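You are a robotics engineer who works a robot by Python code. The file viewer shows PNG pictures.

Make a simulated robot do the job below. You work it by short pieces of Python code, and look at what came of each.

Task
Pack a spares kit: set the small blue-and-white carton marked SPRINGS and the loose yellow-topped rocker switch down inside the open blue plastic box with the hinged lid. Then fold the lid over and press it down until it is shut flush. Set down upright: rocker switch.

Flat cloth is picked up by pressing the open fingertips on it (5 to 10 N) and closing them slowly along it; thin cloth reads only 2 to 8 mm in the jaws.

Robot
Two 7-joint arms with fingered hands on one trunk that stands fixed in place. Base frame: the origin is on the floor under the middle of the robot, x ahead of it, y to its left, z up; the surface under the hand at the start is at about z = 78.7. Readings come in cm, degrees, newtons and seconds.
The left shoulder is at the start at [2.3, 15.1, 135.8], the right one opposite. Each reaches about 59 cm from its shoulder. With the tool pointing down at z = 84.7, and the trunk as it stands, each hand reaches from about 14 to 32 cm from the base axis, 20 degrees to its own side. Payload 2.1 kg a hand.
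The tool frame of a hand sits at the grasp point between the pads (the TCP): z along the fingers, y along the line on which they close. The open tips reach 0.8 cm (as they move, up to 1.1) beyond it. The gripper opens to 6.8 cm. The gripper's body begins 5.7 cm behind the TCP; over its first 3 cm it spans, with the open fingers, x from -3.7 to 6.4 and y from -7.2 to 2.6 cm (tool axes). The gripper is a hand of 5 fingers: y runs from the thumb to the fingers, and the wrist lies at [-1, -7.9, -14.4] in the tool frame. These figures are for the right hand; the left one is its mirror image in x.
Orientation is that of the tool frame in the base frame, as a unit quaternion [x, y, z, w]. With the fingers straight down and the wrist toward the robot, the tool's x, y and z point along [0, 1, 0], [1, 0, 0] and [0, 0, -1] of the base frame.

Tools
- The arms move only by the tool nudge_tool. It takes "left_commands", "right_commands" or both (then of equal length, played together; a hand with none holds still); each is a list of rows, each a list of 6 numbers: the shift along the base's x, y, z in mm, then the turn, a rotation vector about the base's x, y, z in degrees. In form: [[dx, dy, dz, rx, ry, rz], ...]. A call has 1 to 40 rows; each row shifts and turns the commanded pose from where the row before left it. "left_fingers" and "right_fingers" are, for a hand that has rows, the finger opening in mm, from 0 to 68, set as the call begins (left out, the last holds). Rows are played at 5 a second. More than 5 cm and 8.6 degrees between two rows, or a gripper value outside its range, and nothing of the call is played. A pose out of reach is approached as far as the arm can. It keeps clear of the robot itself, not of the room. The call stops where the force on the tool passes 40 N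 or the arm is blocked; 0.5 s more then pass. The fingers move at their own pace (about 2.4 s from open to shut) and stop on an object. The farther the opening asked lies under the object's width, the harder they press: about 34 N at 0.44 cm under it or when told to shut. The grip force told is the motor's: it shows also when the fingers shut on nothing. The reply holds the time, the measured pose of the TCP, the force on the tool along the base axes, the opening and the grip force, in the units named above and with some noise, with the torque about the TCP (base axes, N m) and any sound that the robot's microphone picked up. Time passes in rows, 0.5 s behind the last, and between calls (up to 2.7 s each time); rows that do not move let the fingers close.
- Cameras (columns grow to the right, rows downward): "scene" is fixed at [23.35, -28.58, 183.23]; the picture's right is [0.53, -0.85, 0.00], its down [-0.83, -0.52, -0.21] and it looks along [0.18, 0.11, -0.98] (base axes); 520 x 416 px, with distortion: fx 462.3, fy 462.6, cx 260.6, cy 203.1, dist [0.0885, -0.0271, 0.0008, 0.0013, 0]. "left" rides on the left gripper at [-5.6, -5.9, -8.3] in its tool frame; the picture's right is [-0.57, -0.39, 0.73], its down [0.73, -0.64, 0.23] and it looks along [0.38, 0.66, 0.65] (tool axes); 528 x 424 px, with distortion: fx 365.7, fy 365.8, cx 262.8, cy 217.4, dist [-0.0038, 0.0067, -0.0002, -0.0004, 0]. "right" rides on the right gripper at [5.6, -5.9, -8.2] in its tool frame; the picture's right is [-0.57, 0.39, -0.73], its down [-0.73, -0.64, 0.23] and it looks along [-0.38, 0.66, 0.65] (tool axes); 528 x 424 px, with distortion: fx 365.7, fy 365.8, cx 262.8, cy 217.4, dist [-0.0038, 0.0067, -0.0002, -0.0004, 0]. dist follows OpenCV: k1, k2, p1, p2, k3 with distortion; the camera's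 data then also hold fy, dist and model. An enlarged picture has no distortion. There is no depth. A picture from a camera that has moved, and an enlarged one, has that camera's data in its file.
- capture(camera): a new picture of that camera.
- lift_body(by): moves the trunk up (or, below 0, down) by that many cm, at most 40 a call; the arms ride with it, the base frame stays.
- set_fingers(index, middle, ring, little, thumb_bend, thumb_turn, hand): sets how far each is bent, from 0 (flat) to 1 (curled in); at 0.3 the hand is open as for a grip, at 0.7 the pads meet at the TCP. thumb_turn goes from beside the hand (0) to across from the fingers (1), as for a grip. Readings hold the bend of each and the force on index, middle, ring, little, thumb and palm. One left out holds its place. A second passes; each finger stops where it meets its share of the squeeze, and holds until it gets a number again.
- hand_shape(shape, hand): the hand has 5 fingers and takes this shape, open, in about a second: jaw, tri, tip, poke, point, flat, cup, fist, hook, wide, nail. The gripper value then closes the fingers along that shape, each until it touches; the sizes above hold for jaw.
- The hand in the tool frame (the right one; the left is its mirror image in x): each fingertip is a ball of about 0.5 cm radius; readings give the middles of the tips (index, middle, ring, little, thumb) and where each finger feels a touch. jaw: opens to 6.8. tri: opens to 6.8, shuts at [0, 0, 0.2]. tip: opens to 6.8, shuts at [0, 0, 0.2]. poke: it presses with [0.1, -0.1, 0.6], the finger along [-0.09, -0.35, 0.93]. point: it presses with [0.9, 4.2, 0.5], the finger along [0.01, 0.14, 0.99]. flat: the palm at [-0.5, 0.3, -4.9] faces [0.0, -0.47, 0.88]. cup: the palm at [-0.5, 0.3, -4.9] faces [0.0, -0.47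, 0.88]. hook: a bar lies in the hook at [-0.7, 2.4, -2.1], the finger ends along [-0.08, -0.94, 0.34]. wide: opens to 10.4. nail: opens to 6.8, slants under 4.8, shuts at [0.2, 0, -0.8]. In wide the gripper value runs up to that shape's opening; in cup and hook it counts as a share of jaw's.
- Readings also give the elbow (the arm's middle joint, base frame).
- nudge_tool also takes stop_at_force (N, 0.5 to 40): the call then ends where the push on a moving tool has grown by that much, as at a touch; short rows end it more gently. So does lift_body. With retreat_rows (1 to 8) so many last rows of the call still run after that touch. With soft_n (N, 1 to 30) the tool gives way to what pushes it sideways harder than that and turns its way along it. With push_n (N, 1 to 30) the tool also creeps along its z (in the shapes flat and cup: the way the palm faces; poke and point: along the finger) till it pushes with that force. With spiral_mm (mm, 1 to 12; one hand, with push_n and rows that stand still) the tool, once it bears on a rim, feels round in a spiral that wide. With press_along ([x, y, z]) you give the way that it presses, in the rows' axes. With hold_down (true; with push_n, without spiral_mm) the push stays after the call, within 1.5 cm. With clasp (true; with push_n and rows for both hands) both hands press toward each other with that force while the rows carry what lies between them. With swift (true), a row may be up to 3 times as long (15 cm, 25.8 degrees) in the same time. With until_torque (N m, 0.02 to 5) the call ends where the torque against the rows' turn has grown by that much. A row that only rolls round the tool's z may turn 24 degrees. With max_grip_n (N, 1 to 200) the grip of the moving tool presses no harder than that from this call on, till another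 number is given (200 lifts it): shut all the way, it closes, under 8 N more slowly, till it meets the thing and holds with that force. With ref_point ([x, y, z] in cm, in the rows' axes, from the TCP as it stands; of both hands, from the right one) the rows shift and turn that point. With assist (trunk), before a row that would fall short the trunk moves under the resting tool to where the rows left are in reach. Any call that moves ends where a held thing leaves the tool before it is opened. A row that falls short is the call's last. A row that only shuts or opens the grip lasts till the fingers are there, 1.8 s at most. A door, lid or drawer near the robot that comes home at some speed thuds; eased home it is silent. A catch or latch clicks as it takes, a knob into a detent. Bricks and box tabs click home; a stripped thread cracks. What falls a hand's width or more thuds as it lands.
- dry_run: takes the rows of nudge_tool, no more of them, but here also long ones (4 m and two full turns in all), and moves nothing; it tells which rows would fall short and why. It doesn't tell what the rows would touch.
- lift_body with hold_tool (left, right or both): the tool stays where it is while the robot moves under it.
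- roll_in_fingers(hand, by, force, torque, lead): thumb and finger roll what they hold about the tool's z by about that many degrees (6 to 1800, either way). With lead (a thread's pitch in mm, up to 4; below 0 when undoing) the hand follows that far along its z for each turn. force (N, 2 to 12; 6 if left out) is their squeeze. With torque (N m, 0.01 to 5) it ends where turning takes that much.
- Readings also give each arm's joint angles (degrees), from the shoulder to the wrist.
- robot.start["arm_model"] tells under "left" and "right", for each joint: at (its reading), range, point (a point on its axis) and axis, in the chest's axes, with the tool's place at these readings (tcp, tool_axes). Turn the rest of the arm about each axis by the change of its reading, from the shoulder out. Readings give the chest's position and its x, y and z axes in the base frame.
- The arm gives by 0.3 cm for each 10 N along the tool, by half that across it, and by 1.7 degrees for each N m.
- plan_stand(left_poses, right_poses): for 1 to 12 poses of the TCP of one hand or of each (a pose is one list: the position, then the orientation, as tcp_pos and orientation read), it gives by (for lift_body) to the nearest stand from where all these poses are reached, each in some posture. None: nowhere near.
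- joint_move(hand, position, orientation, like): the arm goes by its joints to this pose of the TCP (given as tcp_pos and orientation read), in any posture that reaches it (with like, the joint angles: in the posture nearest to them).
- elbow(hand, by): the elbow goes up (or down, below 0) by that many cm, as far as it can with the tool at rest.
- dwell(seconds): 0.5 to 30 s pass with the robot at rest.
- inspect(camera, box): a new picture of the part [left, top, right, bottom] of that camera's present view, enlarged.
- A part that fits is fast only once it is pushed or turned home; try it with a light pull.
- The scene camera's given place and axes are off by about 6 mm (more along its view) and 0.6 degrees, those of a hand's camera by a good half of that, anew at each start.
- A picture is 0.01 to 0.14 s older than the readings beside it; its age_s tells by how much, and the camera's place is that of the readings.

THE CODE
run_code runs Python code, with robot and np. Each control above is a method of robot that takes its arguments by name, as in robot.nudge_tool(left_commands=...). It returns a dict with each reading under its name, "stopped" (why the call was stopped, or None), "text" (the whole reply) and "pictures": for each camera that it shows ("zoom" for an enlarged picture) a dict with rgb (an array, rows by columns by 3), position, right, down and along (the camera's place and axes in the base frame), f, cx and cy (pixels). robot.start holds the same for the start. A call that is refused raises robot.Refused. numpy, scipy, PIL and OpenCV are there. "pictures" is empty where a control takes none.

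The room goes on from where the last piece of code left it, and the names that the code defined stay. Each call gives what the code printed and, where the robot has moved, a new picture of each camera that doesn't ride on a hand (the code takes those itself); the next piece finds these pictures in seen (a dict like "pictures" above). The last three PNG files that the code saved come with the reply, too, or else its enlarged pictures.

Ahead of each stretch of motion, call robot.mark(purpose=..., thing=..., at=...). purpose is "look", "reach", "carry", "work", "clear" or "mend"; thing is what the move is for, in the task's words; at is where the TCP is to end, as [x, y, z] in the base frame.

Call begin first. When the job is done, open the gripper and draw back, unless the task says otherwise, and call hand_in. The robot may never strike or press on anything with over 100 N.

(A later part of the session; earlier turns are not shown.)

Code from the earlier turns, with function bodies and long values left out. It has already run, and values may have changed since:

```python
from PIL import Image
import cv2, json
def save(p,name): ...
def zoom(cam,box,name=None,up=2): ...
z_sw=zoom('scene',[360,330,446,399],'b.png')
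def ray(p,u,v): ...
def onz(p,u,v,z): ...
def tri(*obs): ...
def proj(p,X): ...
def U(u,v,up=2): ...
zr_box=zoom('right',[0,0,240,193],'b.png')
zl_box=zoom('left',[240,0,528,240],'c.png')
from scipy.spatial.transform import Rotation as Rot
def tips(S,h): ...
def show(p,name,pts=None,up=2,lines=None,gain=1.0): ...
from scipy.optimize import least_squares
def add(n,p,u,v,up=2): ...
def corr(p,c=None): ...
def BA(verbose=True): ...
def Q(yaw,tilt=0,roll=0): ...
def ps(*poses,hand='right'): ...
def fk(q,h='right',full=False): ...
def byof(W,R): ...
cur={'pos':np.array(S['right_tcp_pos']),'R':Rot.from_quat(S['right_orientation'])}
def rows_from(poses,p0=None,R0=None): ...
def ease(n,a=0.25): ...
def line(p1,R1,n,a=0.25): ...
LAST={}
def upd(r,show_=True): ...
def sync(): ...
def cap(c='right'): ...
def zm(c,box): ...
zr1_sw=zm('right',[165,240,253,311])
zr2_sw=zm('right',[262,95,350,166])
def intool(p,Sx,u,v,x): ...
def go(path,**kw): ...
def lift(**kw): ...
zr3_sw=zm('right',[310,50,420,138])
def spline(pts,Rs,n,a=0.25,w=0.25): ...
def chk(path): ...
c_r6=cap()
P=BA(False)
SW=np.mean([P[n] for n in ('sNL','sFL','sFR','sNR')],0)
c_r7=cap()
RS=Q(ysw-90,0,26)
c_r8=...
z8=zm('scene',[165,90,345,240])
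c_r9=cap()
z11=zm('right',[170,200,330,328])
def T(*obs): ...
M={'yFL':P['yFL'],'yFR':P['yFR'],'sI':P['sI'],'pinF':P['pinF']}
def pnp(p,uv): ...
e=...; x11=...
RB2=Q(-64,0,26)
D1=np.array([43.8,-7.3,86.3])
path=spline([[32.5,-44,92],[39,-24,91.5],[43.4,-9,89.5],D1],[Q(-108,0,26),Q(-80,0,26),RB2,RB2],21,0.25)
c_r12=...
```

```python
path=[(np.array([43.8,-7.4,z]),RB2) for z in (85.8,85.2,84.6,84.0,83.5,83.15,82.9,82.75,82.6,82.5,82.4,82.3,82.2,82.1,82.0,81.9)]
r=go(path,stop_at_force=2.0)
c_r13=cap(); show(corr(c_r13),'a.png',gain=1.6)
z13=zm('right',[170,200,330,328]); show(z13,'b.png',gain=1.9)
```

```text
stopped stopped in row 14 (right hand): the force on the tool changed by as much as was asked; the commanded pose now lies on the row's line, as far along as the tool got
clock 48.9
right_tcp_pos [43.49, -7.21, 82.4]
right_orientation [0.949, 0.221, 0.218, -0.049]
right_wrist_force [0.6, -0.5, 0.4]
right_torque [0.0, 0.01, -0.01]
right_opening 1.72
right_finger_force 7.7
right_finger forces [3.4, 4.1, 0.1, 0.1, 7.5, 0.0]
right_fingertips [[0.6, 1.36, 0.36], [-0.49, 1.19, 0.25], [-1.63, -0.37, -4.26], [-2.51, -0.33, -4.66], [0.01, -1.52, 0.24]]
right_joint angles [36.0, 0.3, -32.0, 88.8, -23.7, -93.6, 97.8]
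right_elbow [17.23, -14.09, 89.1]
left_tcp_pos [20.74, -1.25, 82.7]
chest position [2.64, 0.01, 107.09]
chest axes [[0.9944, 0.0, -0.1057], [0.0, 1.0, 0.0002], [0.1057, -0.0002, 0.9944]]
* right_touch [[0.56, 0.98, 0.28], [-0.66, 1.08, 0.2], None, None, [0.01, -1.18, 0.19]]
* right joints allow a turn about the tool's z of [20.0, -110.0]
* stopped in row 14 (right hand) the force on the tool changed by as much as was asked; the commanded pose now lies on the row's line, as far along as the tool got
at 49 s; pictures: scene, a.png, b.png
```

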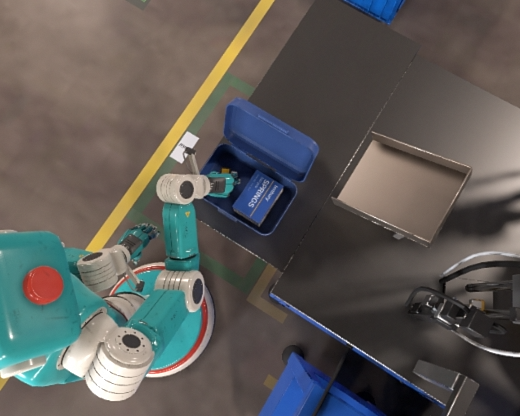

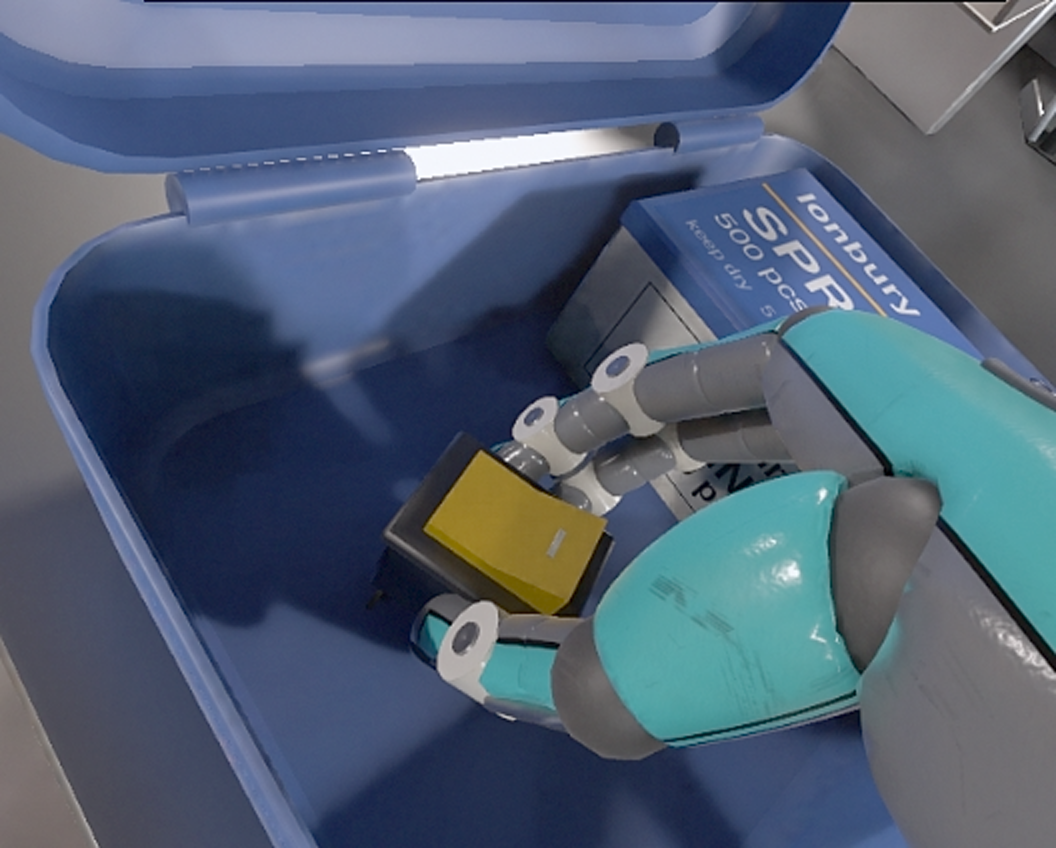

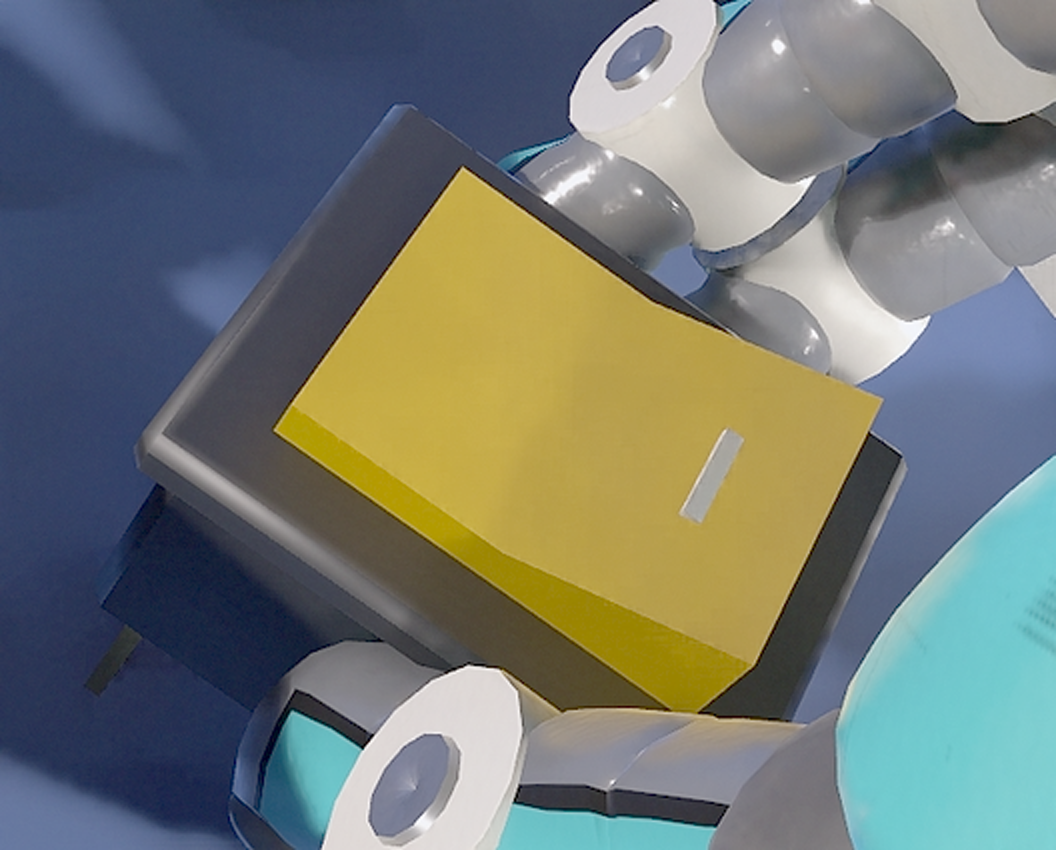

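```python
print('h2_in centre',T((c_r13,667,137),(c_r12,593,251),(c_r6,121,267),(c_r7,65,472)))
print('h1_out centre',T((c_r13,175,193),(c_r12,168,360)))
HX,HZ=50.05,84.55
def rr(a0,a1,y0,y1,r,n=8):
    out=[]
    for (ca,cy,t0) in ((a1-r,y1-r,0),(a0+r,y1-r,90),(a0+r,y0+r,180),(a1-r,y0+r,270)):
        for t in np.radians(np.linspace(t0,t0+90,n)): out.append((ca+r*np.cos(t),cy+r*np.sin(t)))
    return np.array(out+out[:1])
def lidpt(a,h,y,th):
    t=np.radians(th); return np.array([HX-a*np.cos(t)+h*np.sin(t),y,HZ+a*np.sin(t)+h*np.cos(t)])
def lidlines(th,h1=2.6,h2=3.4,L=14.05):
    return [np.array([lidpt(a,h,y,th) for a,y in rr(0.2+i,L-i,-23.4+i,-2.3-i,2.6-i)]) for h,i in ((0,0),(h1,0),(h2,0.9))]
show(corr(z8),'a.png',lines=lidlines(105)+lidlines(0)[:1],gain=1.2)
show(corr(zr_box),'b.png',lines=lidlines(105)+lidlines(0)[:1])
show(corr(zl_box),'c.png',lines=lidlines(105)+lidlines(0)[:1])
```

```text
h2_in centre (array([ 49.95, -16.72,  84.54]), [0.02, 0.01, 0.02, 0.02])
h1_out centre (array([49.96, -5.01, 84.66]), [0.01, 0.01])
at 49 s; pictures: a.png, b.png, c.png
```

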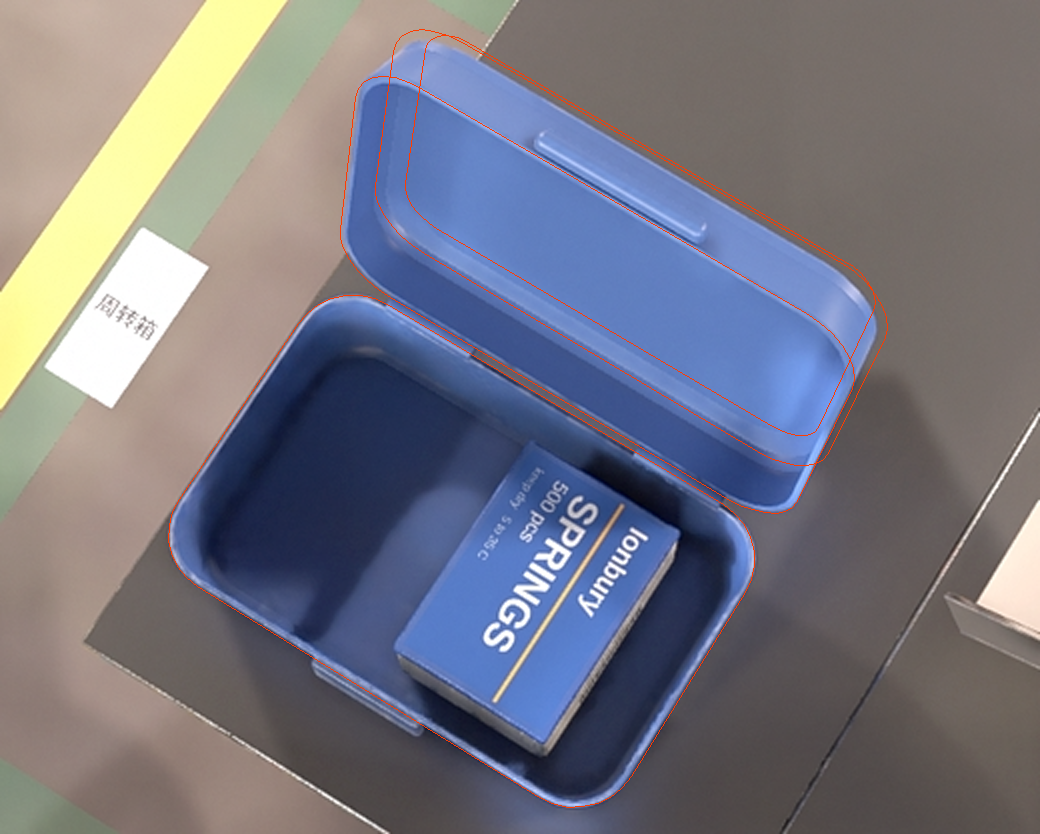

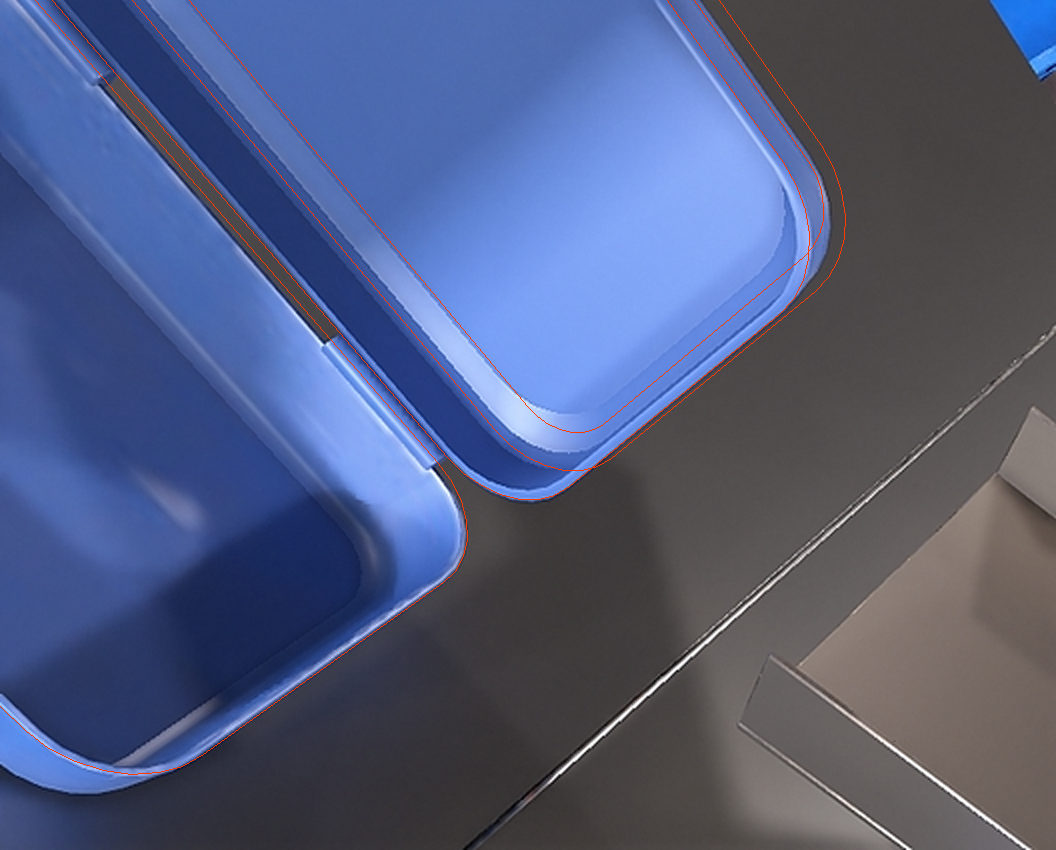

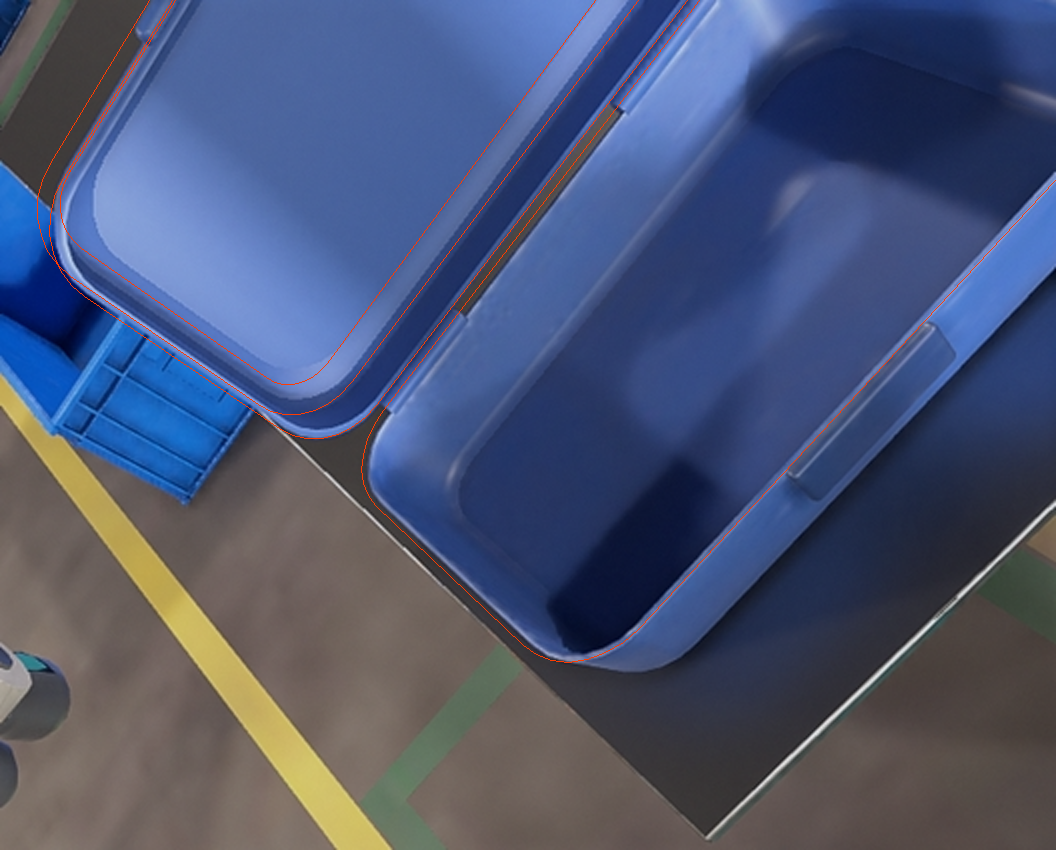

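```python
HX,HZ=49.98,84.55
p0=cur['pos'].copy(); R0=cur['R']
robot.mark(purpose='clear',thing='rocker switch',at=[float(v_) for v_ in p0+[0,0,6.5]])
r=go([(p0,R0)]*6+[(p0+d,R0) for d in ([0,0,0.4],[0,0,1.2],[0,0,2.5],[0,0,4.1],[0,0,5.6],[0,0,6.5])],right_fingers=43)
c_r14=cap(); show(corr(c_r14),'a.png',gain=1.6)
z14=zm('scene',[185,130,310,240]); show(z14,'b.png',gain=1.5)
S9={'right_tcp_pos':np.array([28.75,-59.21,82.41]),'right_orientation':[0.929,-0.295,0.213,0.073]}
S8={'right_tcp_pos':np.array([28.84,-59.39,91.6]),'right_orientation':[0.929,-0.295,0.213,0.073]}
for n,u_,v_,x in [('tip',395,712,0),('IP pin',432,706,0.55),('MCP',612,715,0),('CMC',885,560,0),('thenar',690,515,0.3),('idx tip',535,418,.6),('idx DIP',567,376,1.1),('idx PIP',643,342,1.1),('idx MCP',810,345,.5)]:
    print(n,intool(c_r8,S8,u_,v_,x))
```

```text
stopped None
clock 52.6
right_tcp_pos [43.54, -7.23, 88.9]
right_orientation [0.949, 0.221, 0.217, -0.05]
right_wrist_force [0.0, -0.7, 0.0]
right_torque [0.01, 0.01, 0.04]
right_opening 4.33
right_finger_force 0.0
right_finger forces [0.0, 0.0, 0.0, 0.1, 0.1, 0.0]
right_fingertips [[0.65, 2.59, 0.28], [-0.58, 2.61, 0.25], [-1.6, -0.52, -3.68], [-2.37, -0.59, -4.11], [-0.09, -2.71, 0.19]]
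right_joint angles [42.9, -1.6, -29.6, 96.5, -23.0, -106.2, 89.8]
right_elbow [19.2, -13.17, 90.83]
left_tcp_pos [20.74, -1.25, 82.69]
chest position [2.67, 0.02, 107.09]
chest axes [[0.9944, 0.0, -0.106], [0.0, 1.0, 0.0001], [0.106, -0.0001, 0.9944]]
* right joints allow a turn about the tool's z of [50.0, -280.0]
tip [ 0.   -2.67  0.09]
IP pin [ 0.55 -2.92 -1.41]
MCP [ 0.   -2.62 -3.6 ]
CMC [ 0.   -0.88 -6.22]
thenar [ 0.3  -0.07 -3.99]
idx tip [ 0.6   2.99 -0.02]
idx DIP [ 1.1   3.15 -1.08]
idx PIP [ 1.1   3.37 -2.59]
idx MCP [ 0.5   2.7  -5.19]
at 53 s; pictures: scene, a.png, b.png
```

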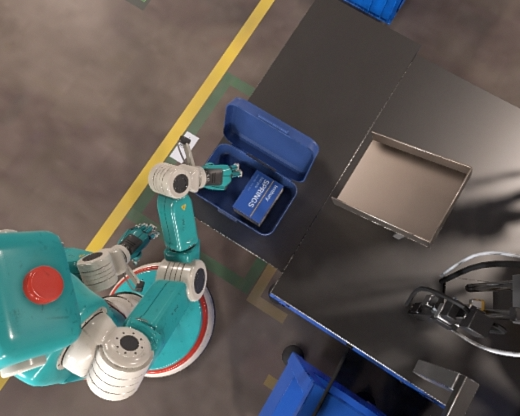

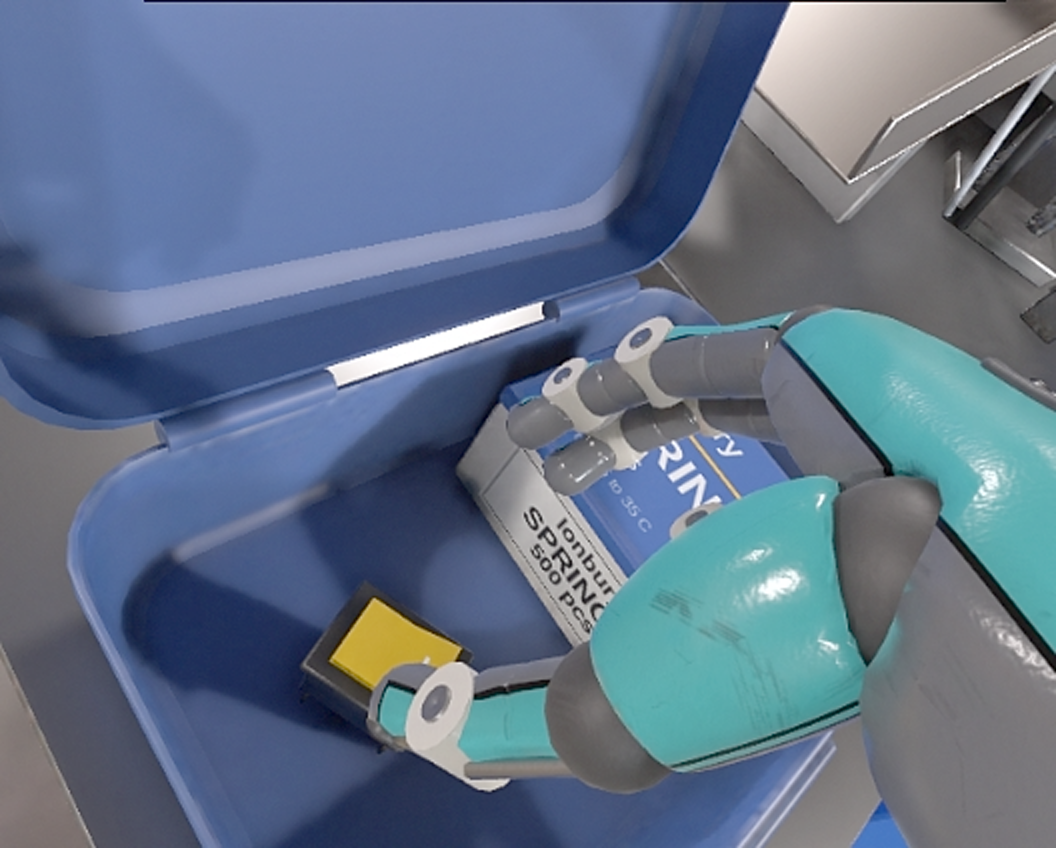

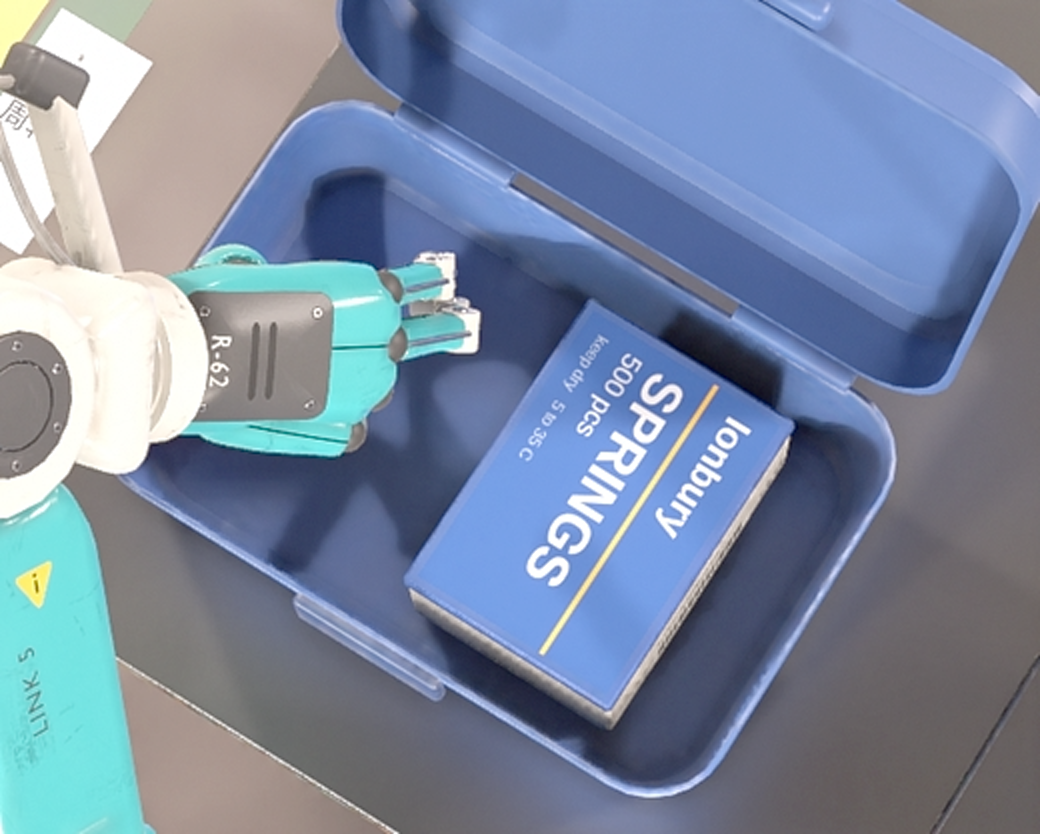

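```python
YL=-18.0
def lidpose(th,a0=None,h0=None,tau=None,y=YL):
    tau=np.interp(th,[10,30,50,75,90,105],[62,50,37,21,14,10]) if tau is None else tau
    a0=np.interp(th,[10,40,75,105],[13.0,12.6,12.0,11.4]) if a0 is None else a0
    h0=np.interp(th,[10,40,75,105],[1.7,1.5,1.3,1.3]) if h0 is None else h0
    return lidpt(a0,h0,y,th),Q(0,tau)
HANDM=[[(2.7,0.3,.5),(3.0,-1.0,.55),(3.15,-2.5,.6),(2.3,-5.2,.8),(-2,-8,1.8),(-7.9,-14.4,3.5)],[(-2.75,0.15,.52),(-2.9,-1.4,.7),(-2.6,-3.6,.9),(-1.6,-4.8,1.4),(-0.9,-6.2,1)],[(-6.4,-8.8,1.4)]]
def draw(items,name):
    sc=11; W,Hh=400,400; out=np.full((Hh*2,W*3,3),255,np.uint8)
    for k,(th,(p,R)) in enumerate(items):
        im=out[(k//3)*Hh:(k//3+1)*Hh,(k%3)*W:(k%3+1)*W]; im2=im.copy(); s=22
        f=lambda X:(int(W/2+(X[0]-p[0])*s),int(Hh/2-(X[2]-p[2])*s))
        for ch in HANDM:
            pts=[(f(p+R.apply([0,y,z])),r_) for y,z,r_ in ch]
            for (a,ra),(b,rb) in zip(pts,pts[1:]): cv2.line(im2,a,b,(0,170,170),int(2*min(ra,rb)*s))
            for a,ra in pts: cv2.circle(im2,a,int(ra*s),(0,130,130),-1)
        for poly,col in (([lidpt(a,h,0,th) for a,h in [(0.2,0),(14,0),(13.75,2.5),(13,3.3),(1,3.3),(0.4,2.5),(0.2,0)]],(0,0,255)),([(x,0,z) for x,z in [(36,84.5),(36.4,80.3),(49.4,80.3),(49.8,84.5)]],(0,0,255)),([(x,0,z) for x,z in [(37.9,80.5),(37.9,84.85),(47.9,84.85),(47.9,80.5)]],(200,0,0)),([(32.1,0,78),(32.1,0,80.3),(70,0,80.3)],(0,0,0))):
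            cv2.polylines(im2,[np.array([f(X) for X in poly])],False,col,2)
        cv2.putText(im2,str(th),(5,20),0,0.6,(0,0,0),1); cv2.rectangle(im2,(0,0),(W-1,Hh-1),(150,150,150),1); im[:]=im2
    Image.fromarray(out).save(name)
draw([(105,lidpose(105,h0=1.9))]+[(t,lidpose(t)) for t in (100,75,50,30,10)],'a.png')
E=lidpose(105,h0=1.9); Hv=lidpose(105,a0=15.9,h0=1.2,tau=16); print(E[0],Hv[0])
path=spline([[44.2,-9.5,94.5],[47.5,-14.5,99.6],[52,-17.5,100.6],Hv[0]],[Q(-46,5,20),Q(-20,14,8),Q(-2,17,0),Hv[1]],16,0.25)
chk(path)
chk(path+[E]+[lidpose(t) for t in range(105,9,-5)])
```

```text
[ 54.77 -18.    95.07] [ 55.25 -18.    99.6 ]
max step 19.7701424435341 6.419730307616744
every row is in reach
right fingertips at the last pose, as now bent (base frame): [[58.0, -17.4, 100.0], [58.0, -18.6, 100.1], [53.9, -19.6, 103.0], [53.7, -20.4, 103.4], [52.9, -18.1, 98.7]]
max step 45.54119014694275 6.419730307616744
every row is in reach
right fingertips at the last pose, as now bent (base frame): [[39.1, -17.4, 90.6], [39.1, -18.6, 90.7], [34.2, -19.6, 89.8], [33.8, -20.4, 89.9], [36.6, -18.1, 86.0]]
at 53 s; pictures: scene, a.png
```

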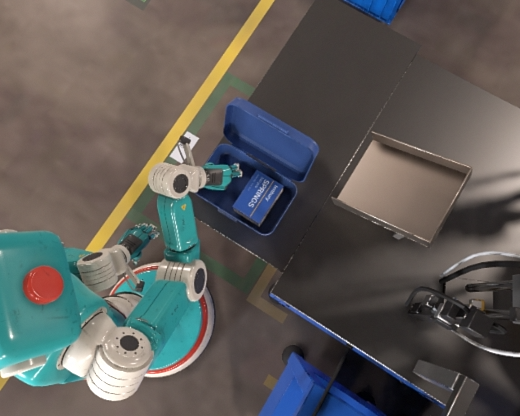

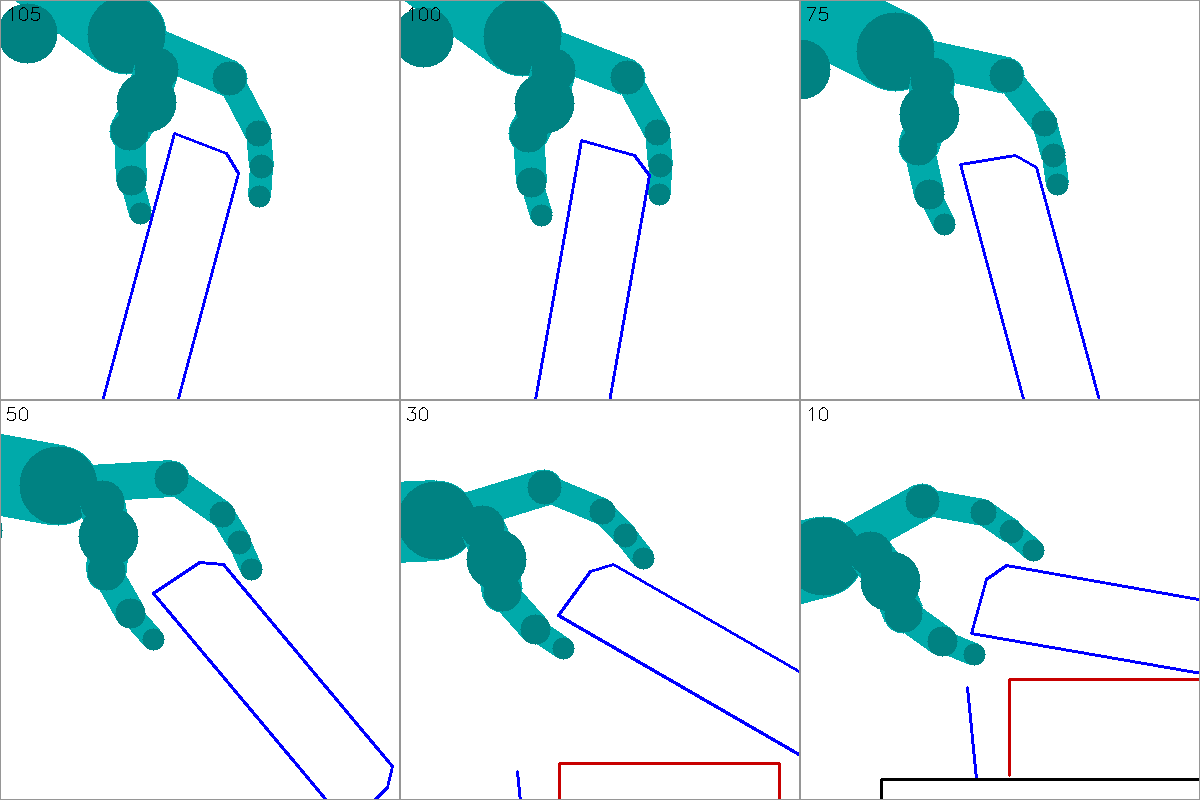

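```python
def lidpose(th,a0=None,h0=None,tau=None,y=YL):
    tau=np.interp(th,[10,30,50,75,90,105],[66,53,39,22,14,10]) if tau is None else tau
    a0=np.interp(th,[10,40,75,105],[12.0,11.9,11.6,11.25]) if a0 is None else a0
    h0=np.interp(th,[10,40,75,105],[1.7,1.5,1.3,1.3]) if h0 is None else h0
    return lidpt(a0,h0,y,th),Q(0,tau)
E=lidpose(105,h0=2.0)
robot.mark(purpose='reach',thing='hinged lid of the blue box',at=[float(v_) for v_ in E[0]])
r=upd(robot.hand_shape(shape='jaw',hand='right'),False)
if chk(path):
    r=go(path,right_fingers=45,max_grip_n=200)
    c_r15=cap(); show(corr(c_r15),'a.png',lines=lidlines(105,2.5,3.3,13.95),gain=1.3)
    z15=zm('scene',[165,90,345,240]); show(z15,'b.png',gain=1.4)
```

```text
max step 19.7701424435341 6.419730307616744
every row is in reach
right fingertips at the last pose, as now bent (base frame): [[59.1, -17.6, 100.4], [59.2, -18.7, 100.3], [58.6, -19.8, 100.4], [58.2, -20.8, 101.3], [51.7, -18.0, 98.4]]
stopped None
clock 57.8
right_tcp_pos [55.34, -17.98, 99.68]
right_orientation [0.701, 0.699, 0.099, 0.097]
right_wrist_force [0.0, 0.0, -0.7]
right_torque [0.01, 0.0, 0.03]
right_opening 4.76
right_finger_force 0.0
right_finger forces [0.0, 0.0, 0.1, 0.0, 0.0, 0.0]
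right_fingertips [[0.4, 2.73, 0.29], [-0.63, 2.73, 0.18], [-1.83, 2.72, 0.1], [-2.91, 2.91, -0.84], [-0.01, -2.65, 0.13]]
right_joint angles [78.3, 18.3, -25.3, 55.7, 26.1, -68.7, 9.9]
right_elbow [24.91, -21.02, 102.68]
left_tcp_pos [20.76, -1.51, 82.52]
chest position [2.75, -0.14, 107.23]
chest axes [[0.9943, 0.0001, -0.1063], [0.0, 1.0, 0.0009], [0.1063, -0.0009, 0.9943]]
* right joints allow a turn about the tool's z of [50.0, -30.0]
at 58 s; pictures: scene, a.png, b.png
```

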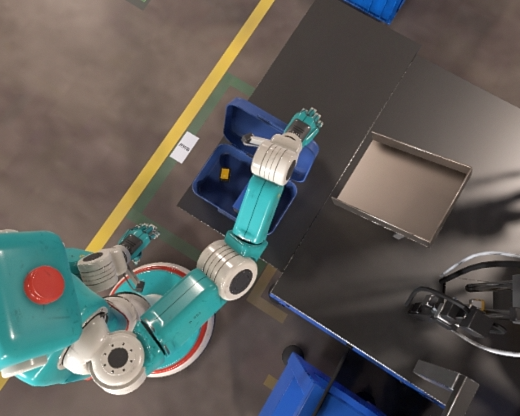

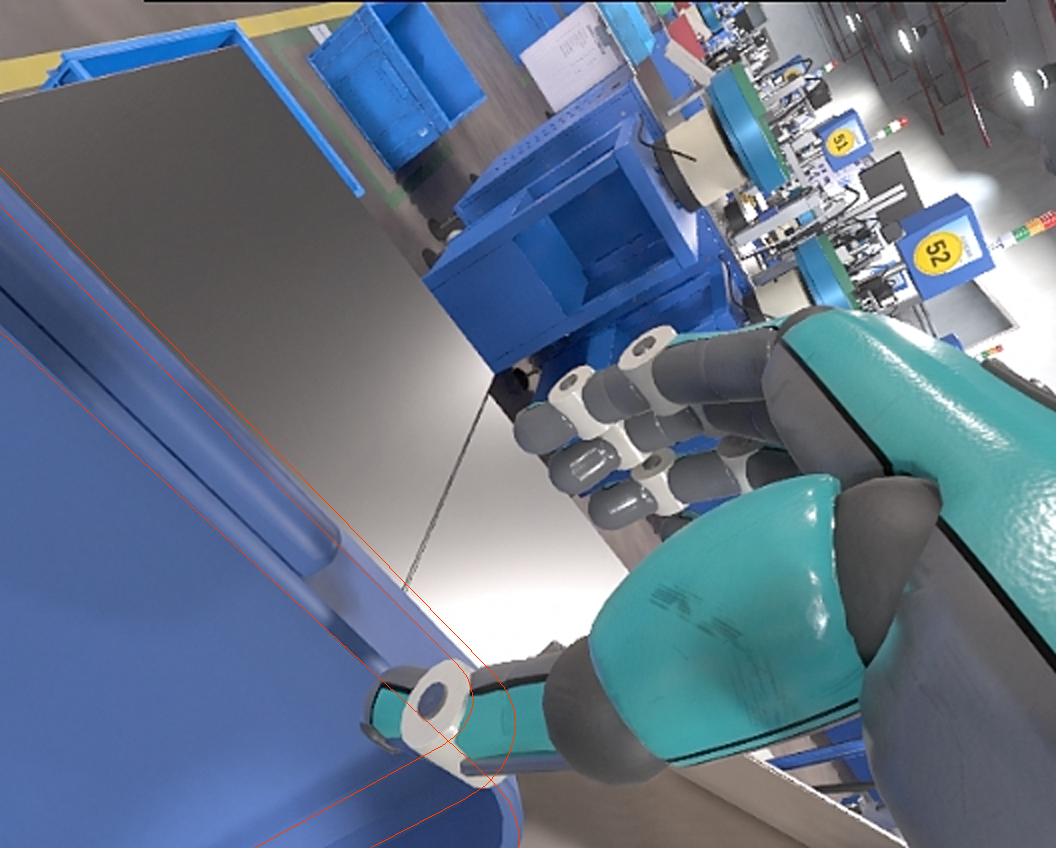

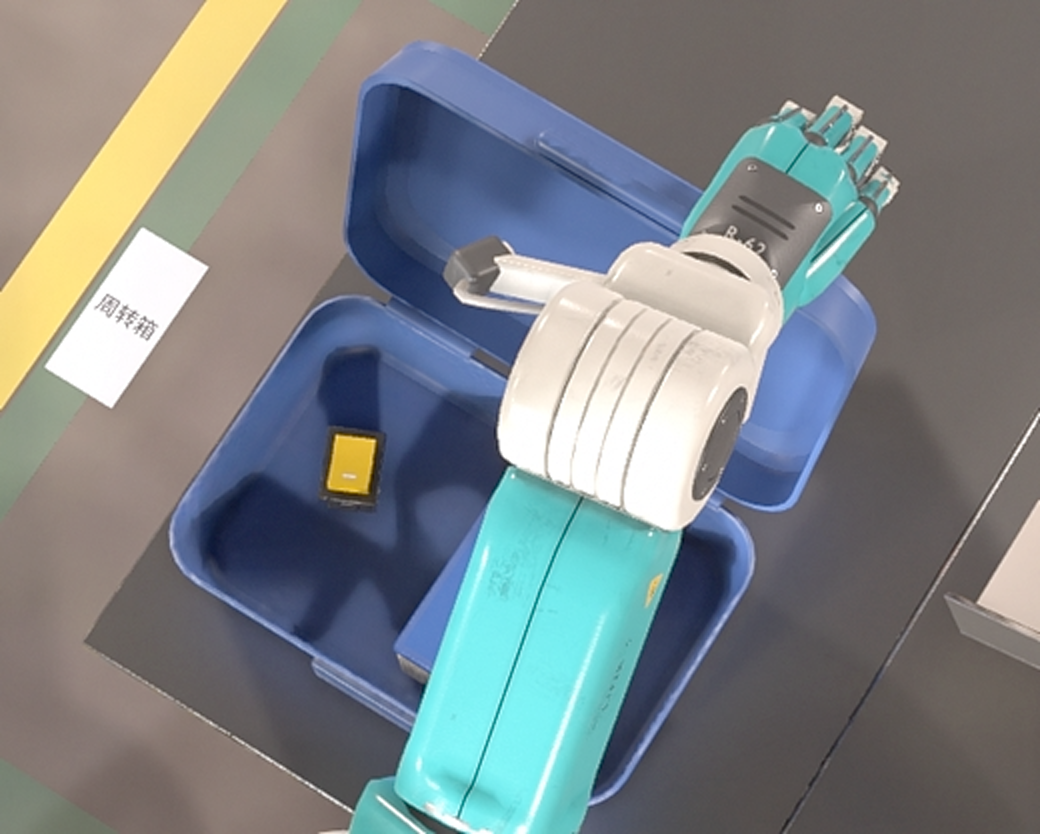

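```python
path=spline([[54.85,YL,98.3],E[0]],[Q(0,13),E[1]],7,0.3)
r=go(path,stop_at_force=4)
if not r['stopped']:
    c_r16=cap(); show(corr(c_r16),'c.png',lines=lidlines(105,2.5,3.3,13.95),gain=1.3)
    robot.mark(purpose='work',thing='hinged lid of the blue box',at=[float(v_) for v_ in lidpose(10)[0]])
    path=[lidpose(105,h0=1.6)]+[lidpose(t) for t in (104,102,99,96,92.5,89,85.5,82,78.5,75,71.5,68,64.5,61,58,55)]
    r=go(path,stop_at_force=7)
c_r17=cap(); show(corr(c_r17),'a.png',lines=lidlines(55,2.5,3.3,13.95),gain=1.3)
z17=zm('scene',[165,90,345,240]); show(corr(z17),'b.png',lines=lidlines(0,2.5,3.3,13.95)[:1],gain=1.4)
```

```text
stopped None
clock 60.3
right_tcp_pos [55.01, -17.99, 94.92]
right_orientation [0.704, 0.704, 0.064, 0.06]
right_wrist_force [-0.4, -0.7, -1.0]
right_torque [0.0, -0.01, 0.0]
right_opening 4.76
right_finger_force 0.0
right_finger forces [0.1, 0.1, 0.0, 0.1, 0.0, 0.0]
right_fingertips [[0.4, 2.73, 0.29], [-0.63, 2.73, 0.18], [-1.83, 2.72, 0.1], [-2.91, 2.91, -0.84], [-0.01, -2.65, 0.13]]
right_joint angles [75.2, 17.3, -25.7, 51.1, 26.6, -67.1, 8.7]
right_elbow [25.08, -20.49, 101.85]
left_tcp_pos [20.76, -1.51, 82.52]
chest position [2.75, -0.14, 107.23]
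chest axes [[0.9943, 0.0001, -0.1064], [0.0, 1.0, 0.0009], [0.1064, -0.0009, 0.9943]]
* right joints allow a turn about the tool's z of [50.0, -30.0]
stopped None
clock 65.7
right_tcp_pos [44.56, -18.05, 94.96]
right_orientation [0.675, 0.673, 0.217, 0.211]
right_wrist_force [-0.8, -0.6, -0.3]
right_torque [0.01, 0.01, 0.02]
right_opening 4.77
right_finger_force 0.0
right_finger forces [0.0, 0.1, 0.0, 0.1, 0.1, 0.0]
right_fingertips [[0.4, 2.73, 0.29], [-0.63, 2.73, 0.18], [-1.83, 2.72, 0.1], [-2.91, 2.91, -0.84], [0.02, -2.77, 0.16]]
right_joint angles [31.3, 35.3, -15.2, 118.3, 12.3, -63.2, 31.5]
right_elbow [14.25, -27.31, 91.8]
left_tcp_pos [20.75, -1.52, 82.53]
chest position [2.67, -0.19, 107.09]
chest axes [[0.9944, 0.0001, -0.1054], [0.0, 1.0, 0.0012], [0.1054, -0.0012, 0.9944]]
* right joints allow a turn about the tool's z of [220.0, -220.0]
at 66 s; pictures: scene, c.png, a.png, b.png
```

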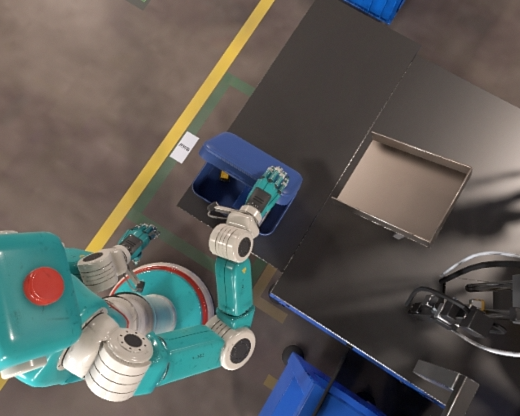

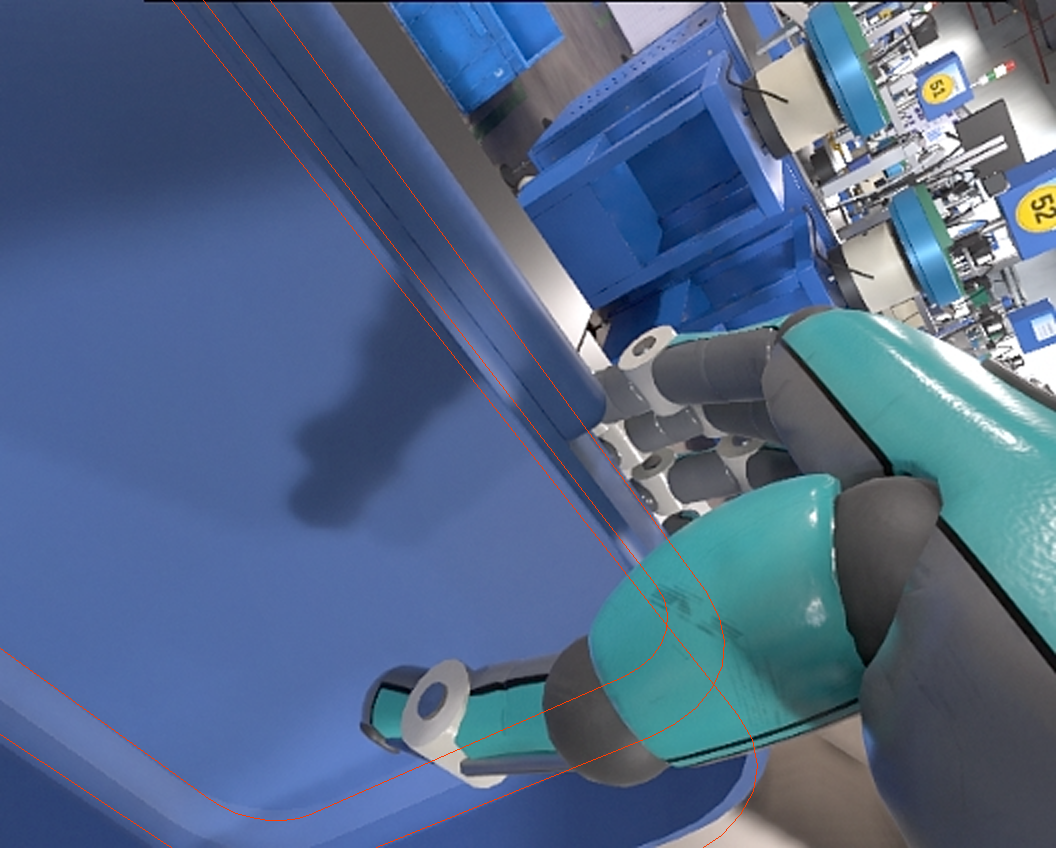

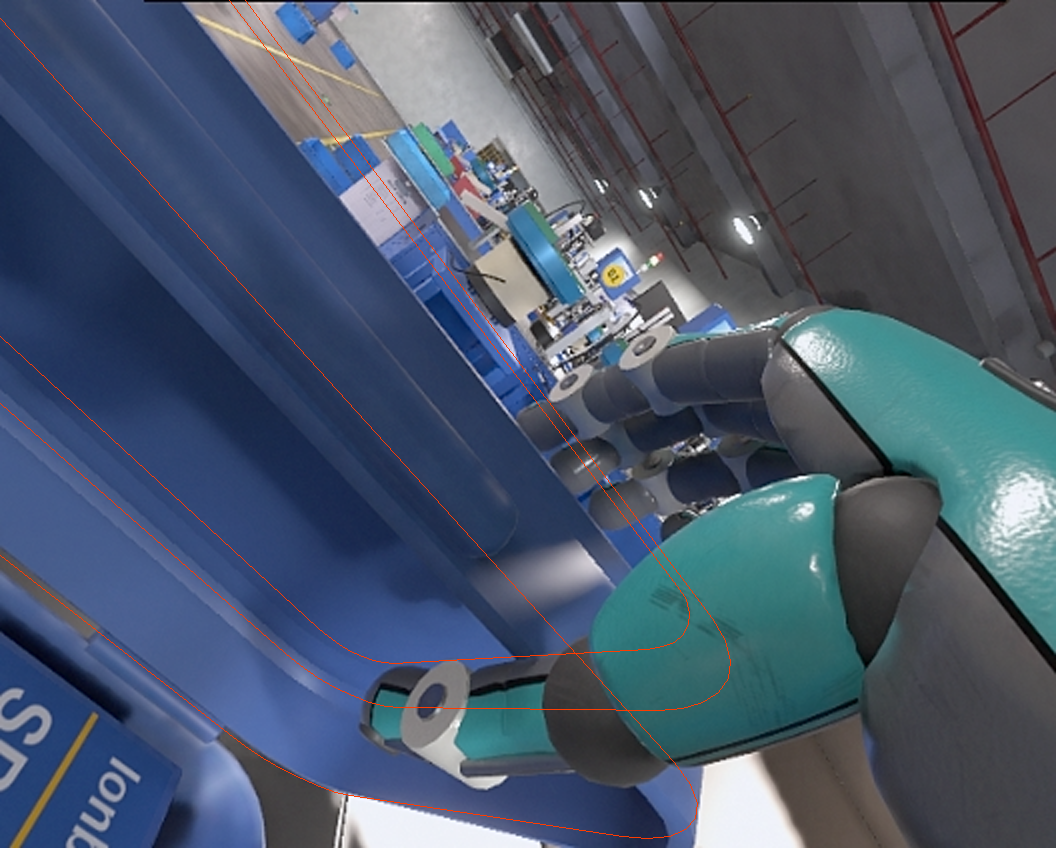

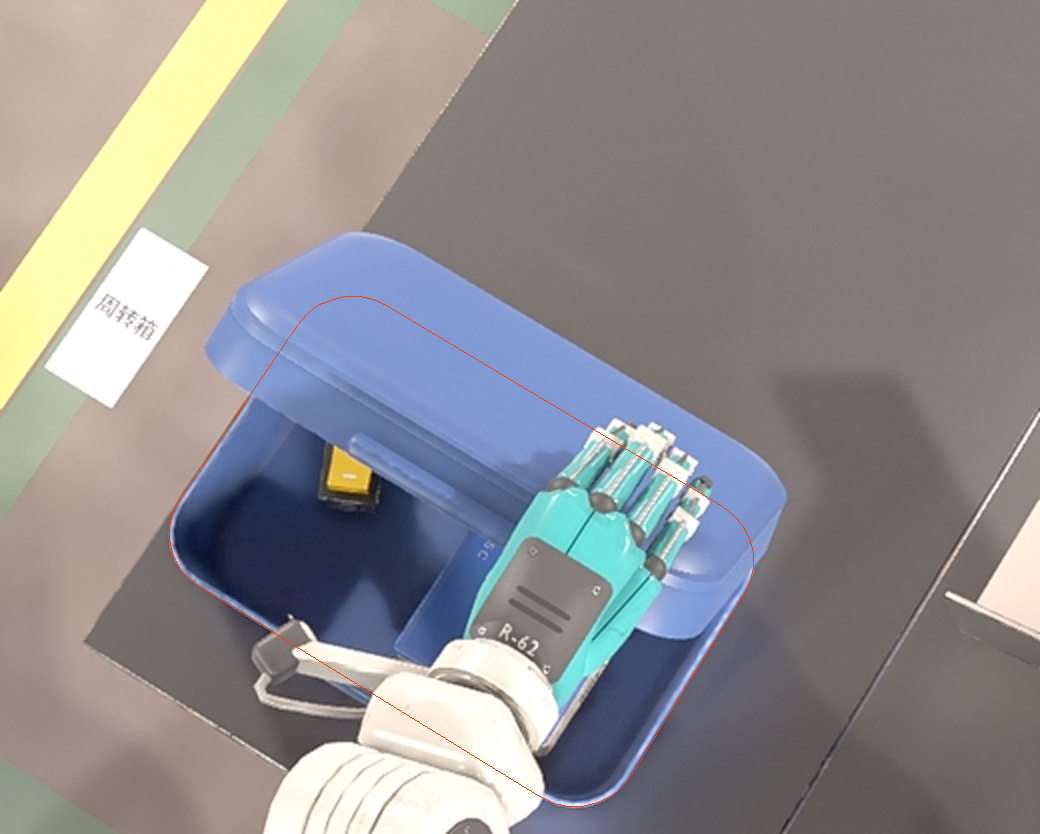

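```python
ths=55+(10-55)*ease(15,0.25)
path=[lidpose(t) for t in ths]
if chk(path):
    r=go(path,stop_at_force=6); print(tips(LAST,'right'))
    c_r18=cap(); show(corr(c_r18),'a.png',gain=1.5)
    z18=zm('scene',[165,120,345,270]); show(corr(z18),'b.png',lines=lidlines(0,2.5,3.3,13.95)[:1],gain=1.4)
    zl18=zm('left',[100,0,300,160]); show(zl18,'c.png',gain=1.6)
```

```text
max step 8.172080300419456 2.7958579881656913
every row is in reach
right fingertips at the last pose, as now bent (base frame): [[40.0, -17.6, 90.7], [39.9, -18.7, 90.7], [39.9, -19.8, 90.8], [39.0, -20.9, 91.3], [37.7, -18.0, 85.7]]
stopped None
clock 70.3
right_tcp_pos [38.65, -18.04, 88.26]
right_orientation [0.593, 0.595, 0.385, 0.382]
right_wrist_force [0.2, 1.0, 0.2]
right_torque [0.0, -0.01, -0.01]
right_opening 4.41
right_finger_force 0.1
right_finger forces [0.0, 0.0, 0.0, 0.1, 0.3, 0.0]
right_fingertips [[0.4, 2.73, 0.29], [-0.63, 2.73, 0.18], [-1.83, 2.72, 0.1], [-2.91, 2.91, -0.84], [0.01, -2.74, 0.08]]
right_joint angles [-7.4, 8.0, 4.5, 114.6, -27.5, 1.5, 36.9]
right_elbow [1.76, -18.42, 85.54]
left_tcp_pos [20.75, -1.5, 82.53]
chest position [2.59, -0.14, 107.08]
chest axes [[0.9945, 0.0001, -0.1047], [0.0, 1.0, 0.0008], [0.1047, -0.0008, 0.9945]]
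* right_touch [None, None, None, None, [-0.02, -2.58, -1.4]]
* right joints allow a turn about the tool's z of [20.0, -80.0]
[[ 40.04 -17.64  90.63]
 [ 39.94 -18.67  90.67]
 [ 39.87 -19.87  90.69]
 [ 39.1  -20.95  91.25]
 [ 37.6  -18.03  85.73]]
at 70 s; pictures: scene, a.png, b.png, c.png
```

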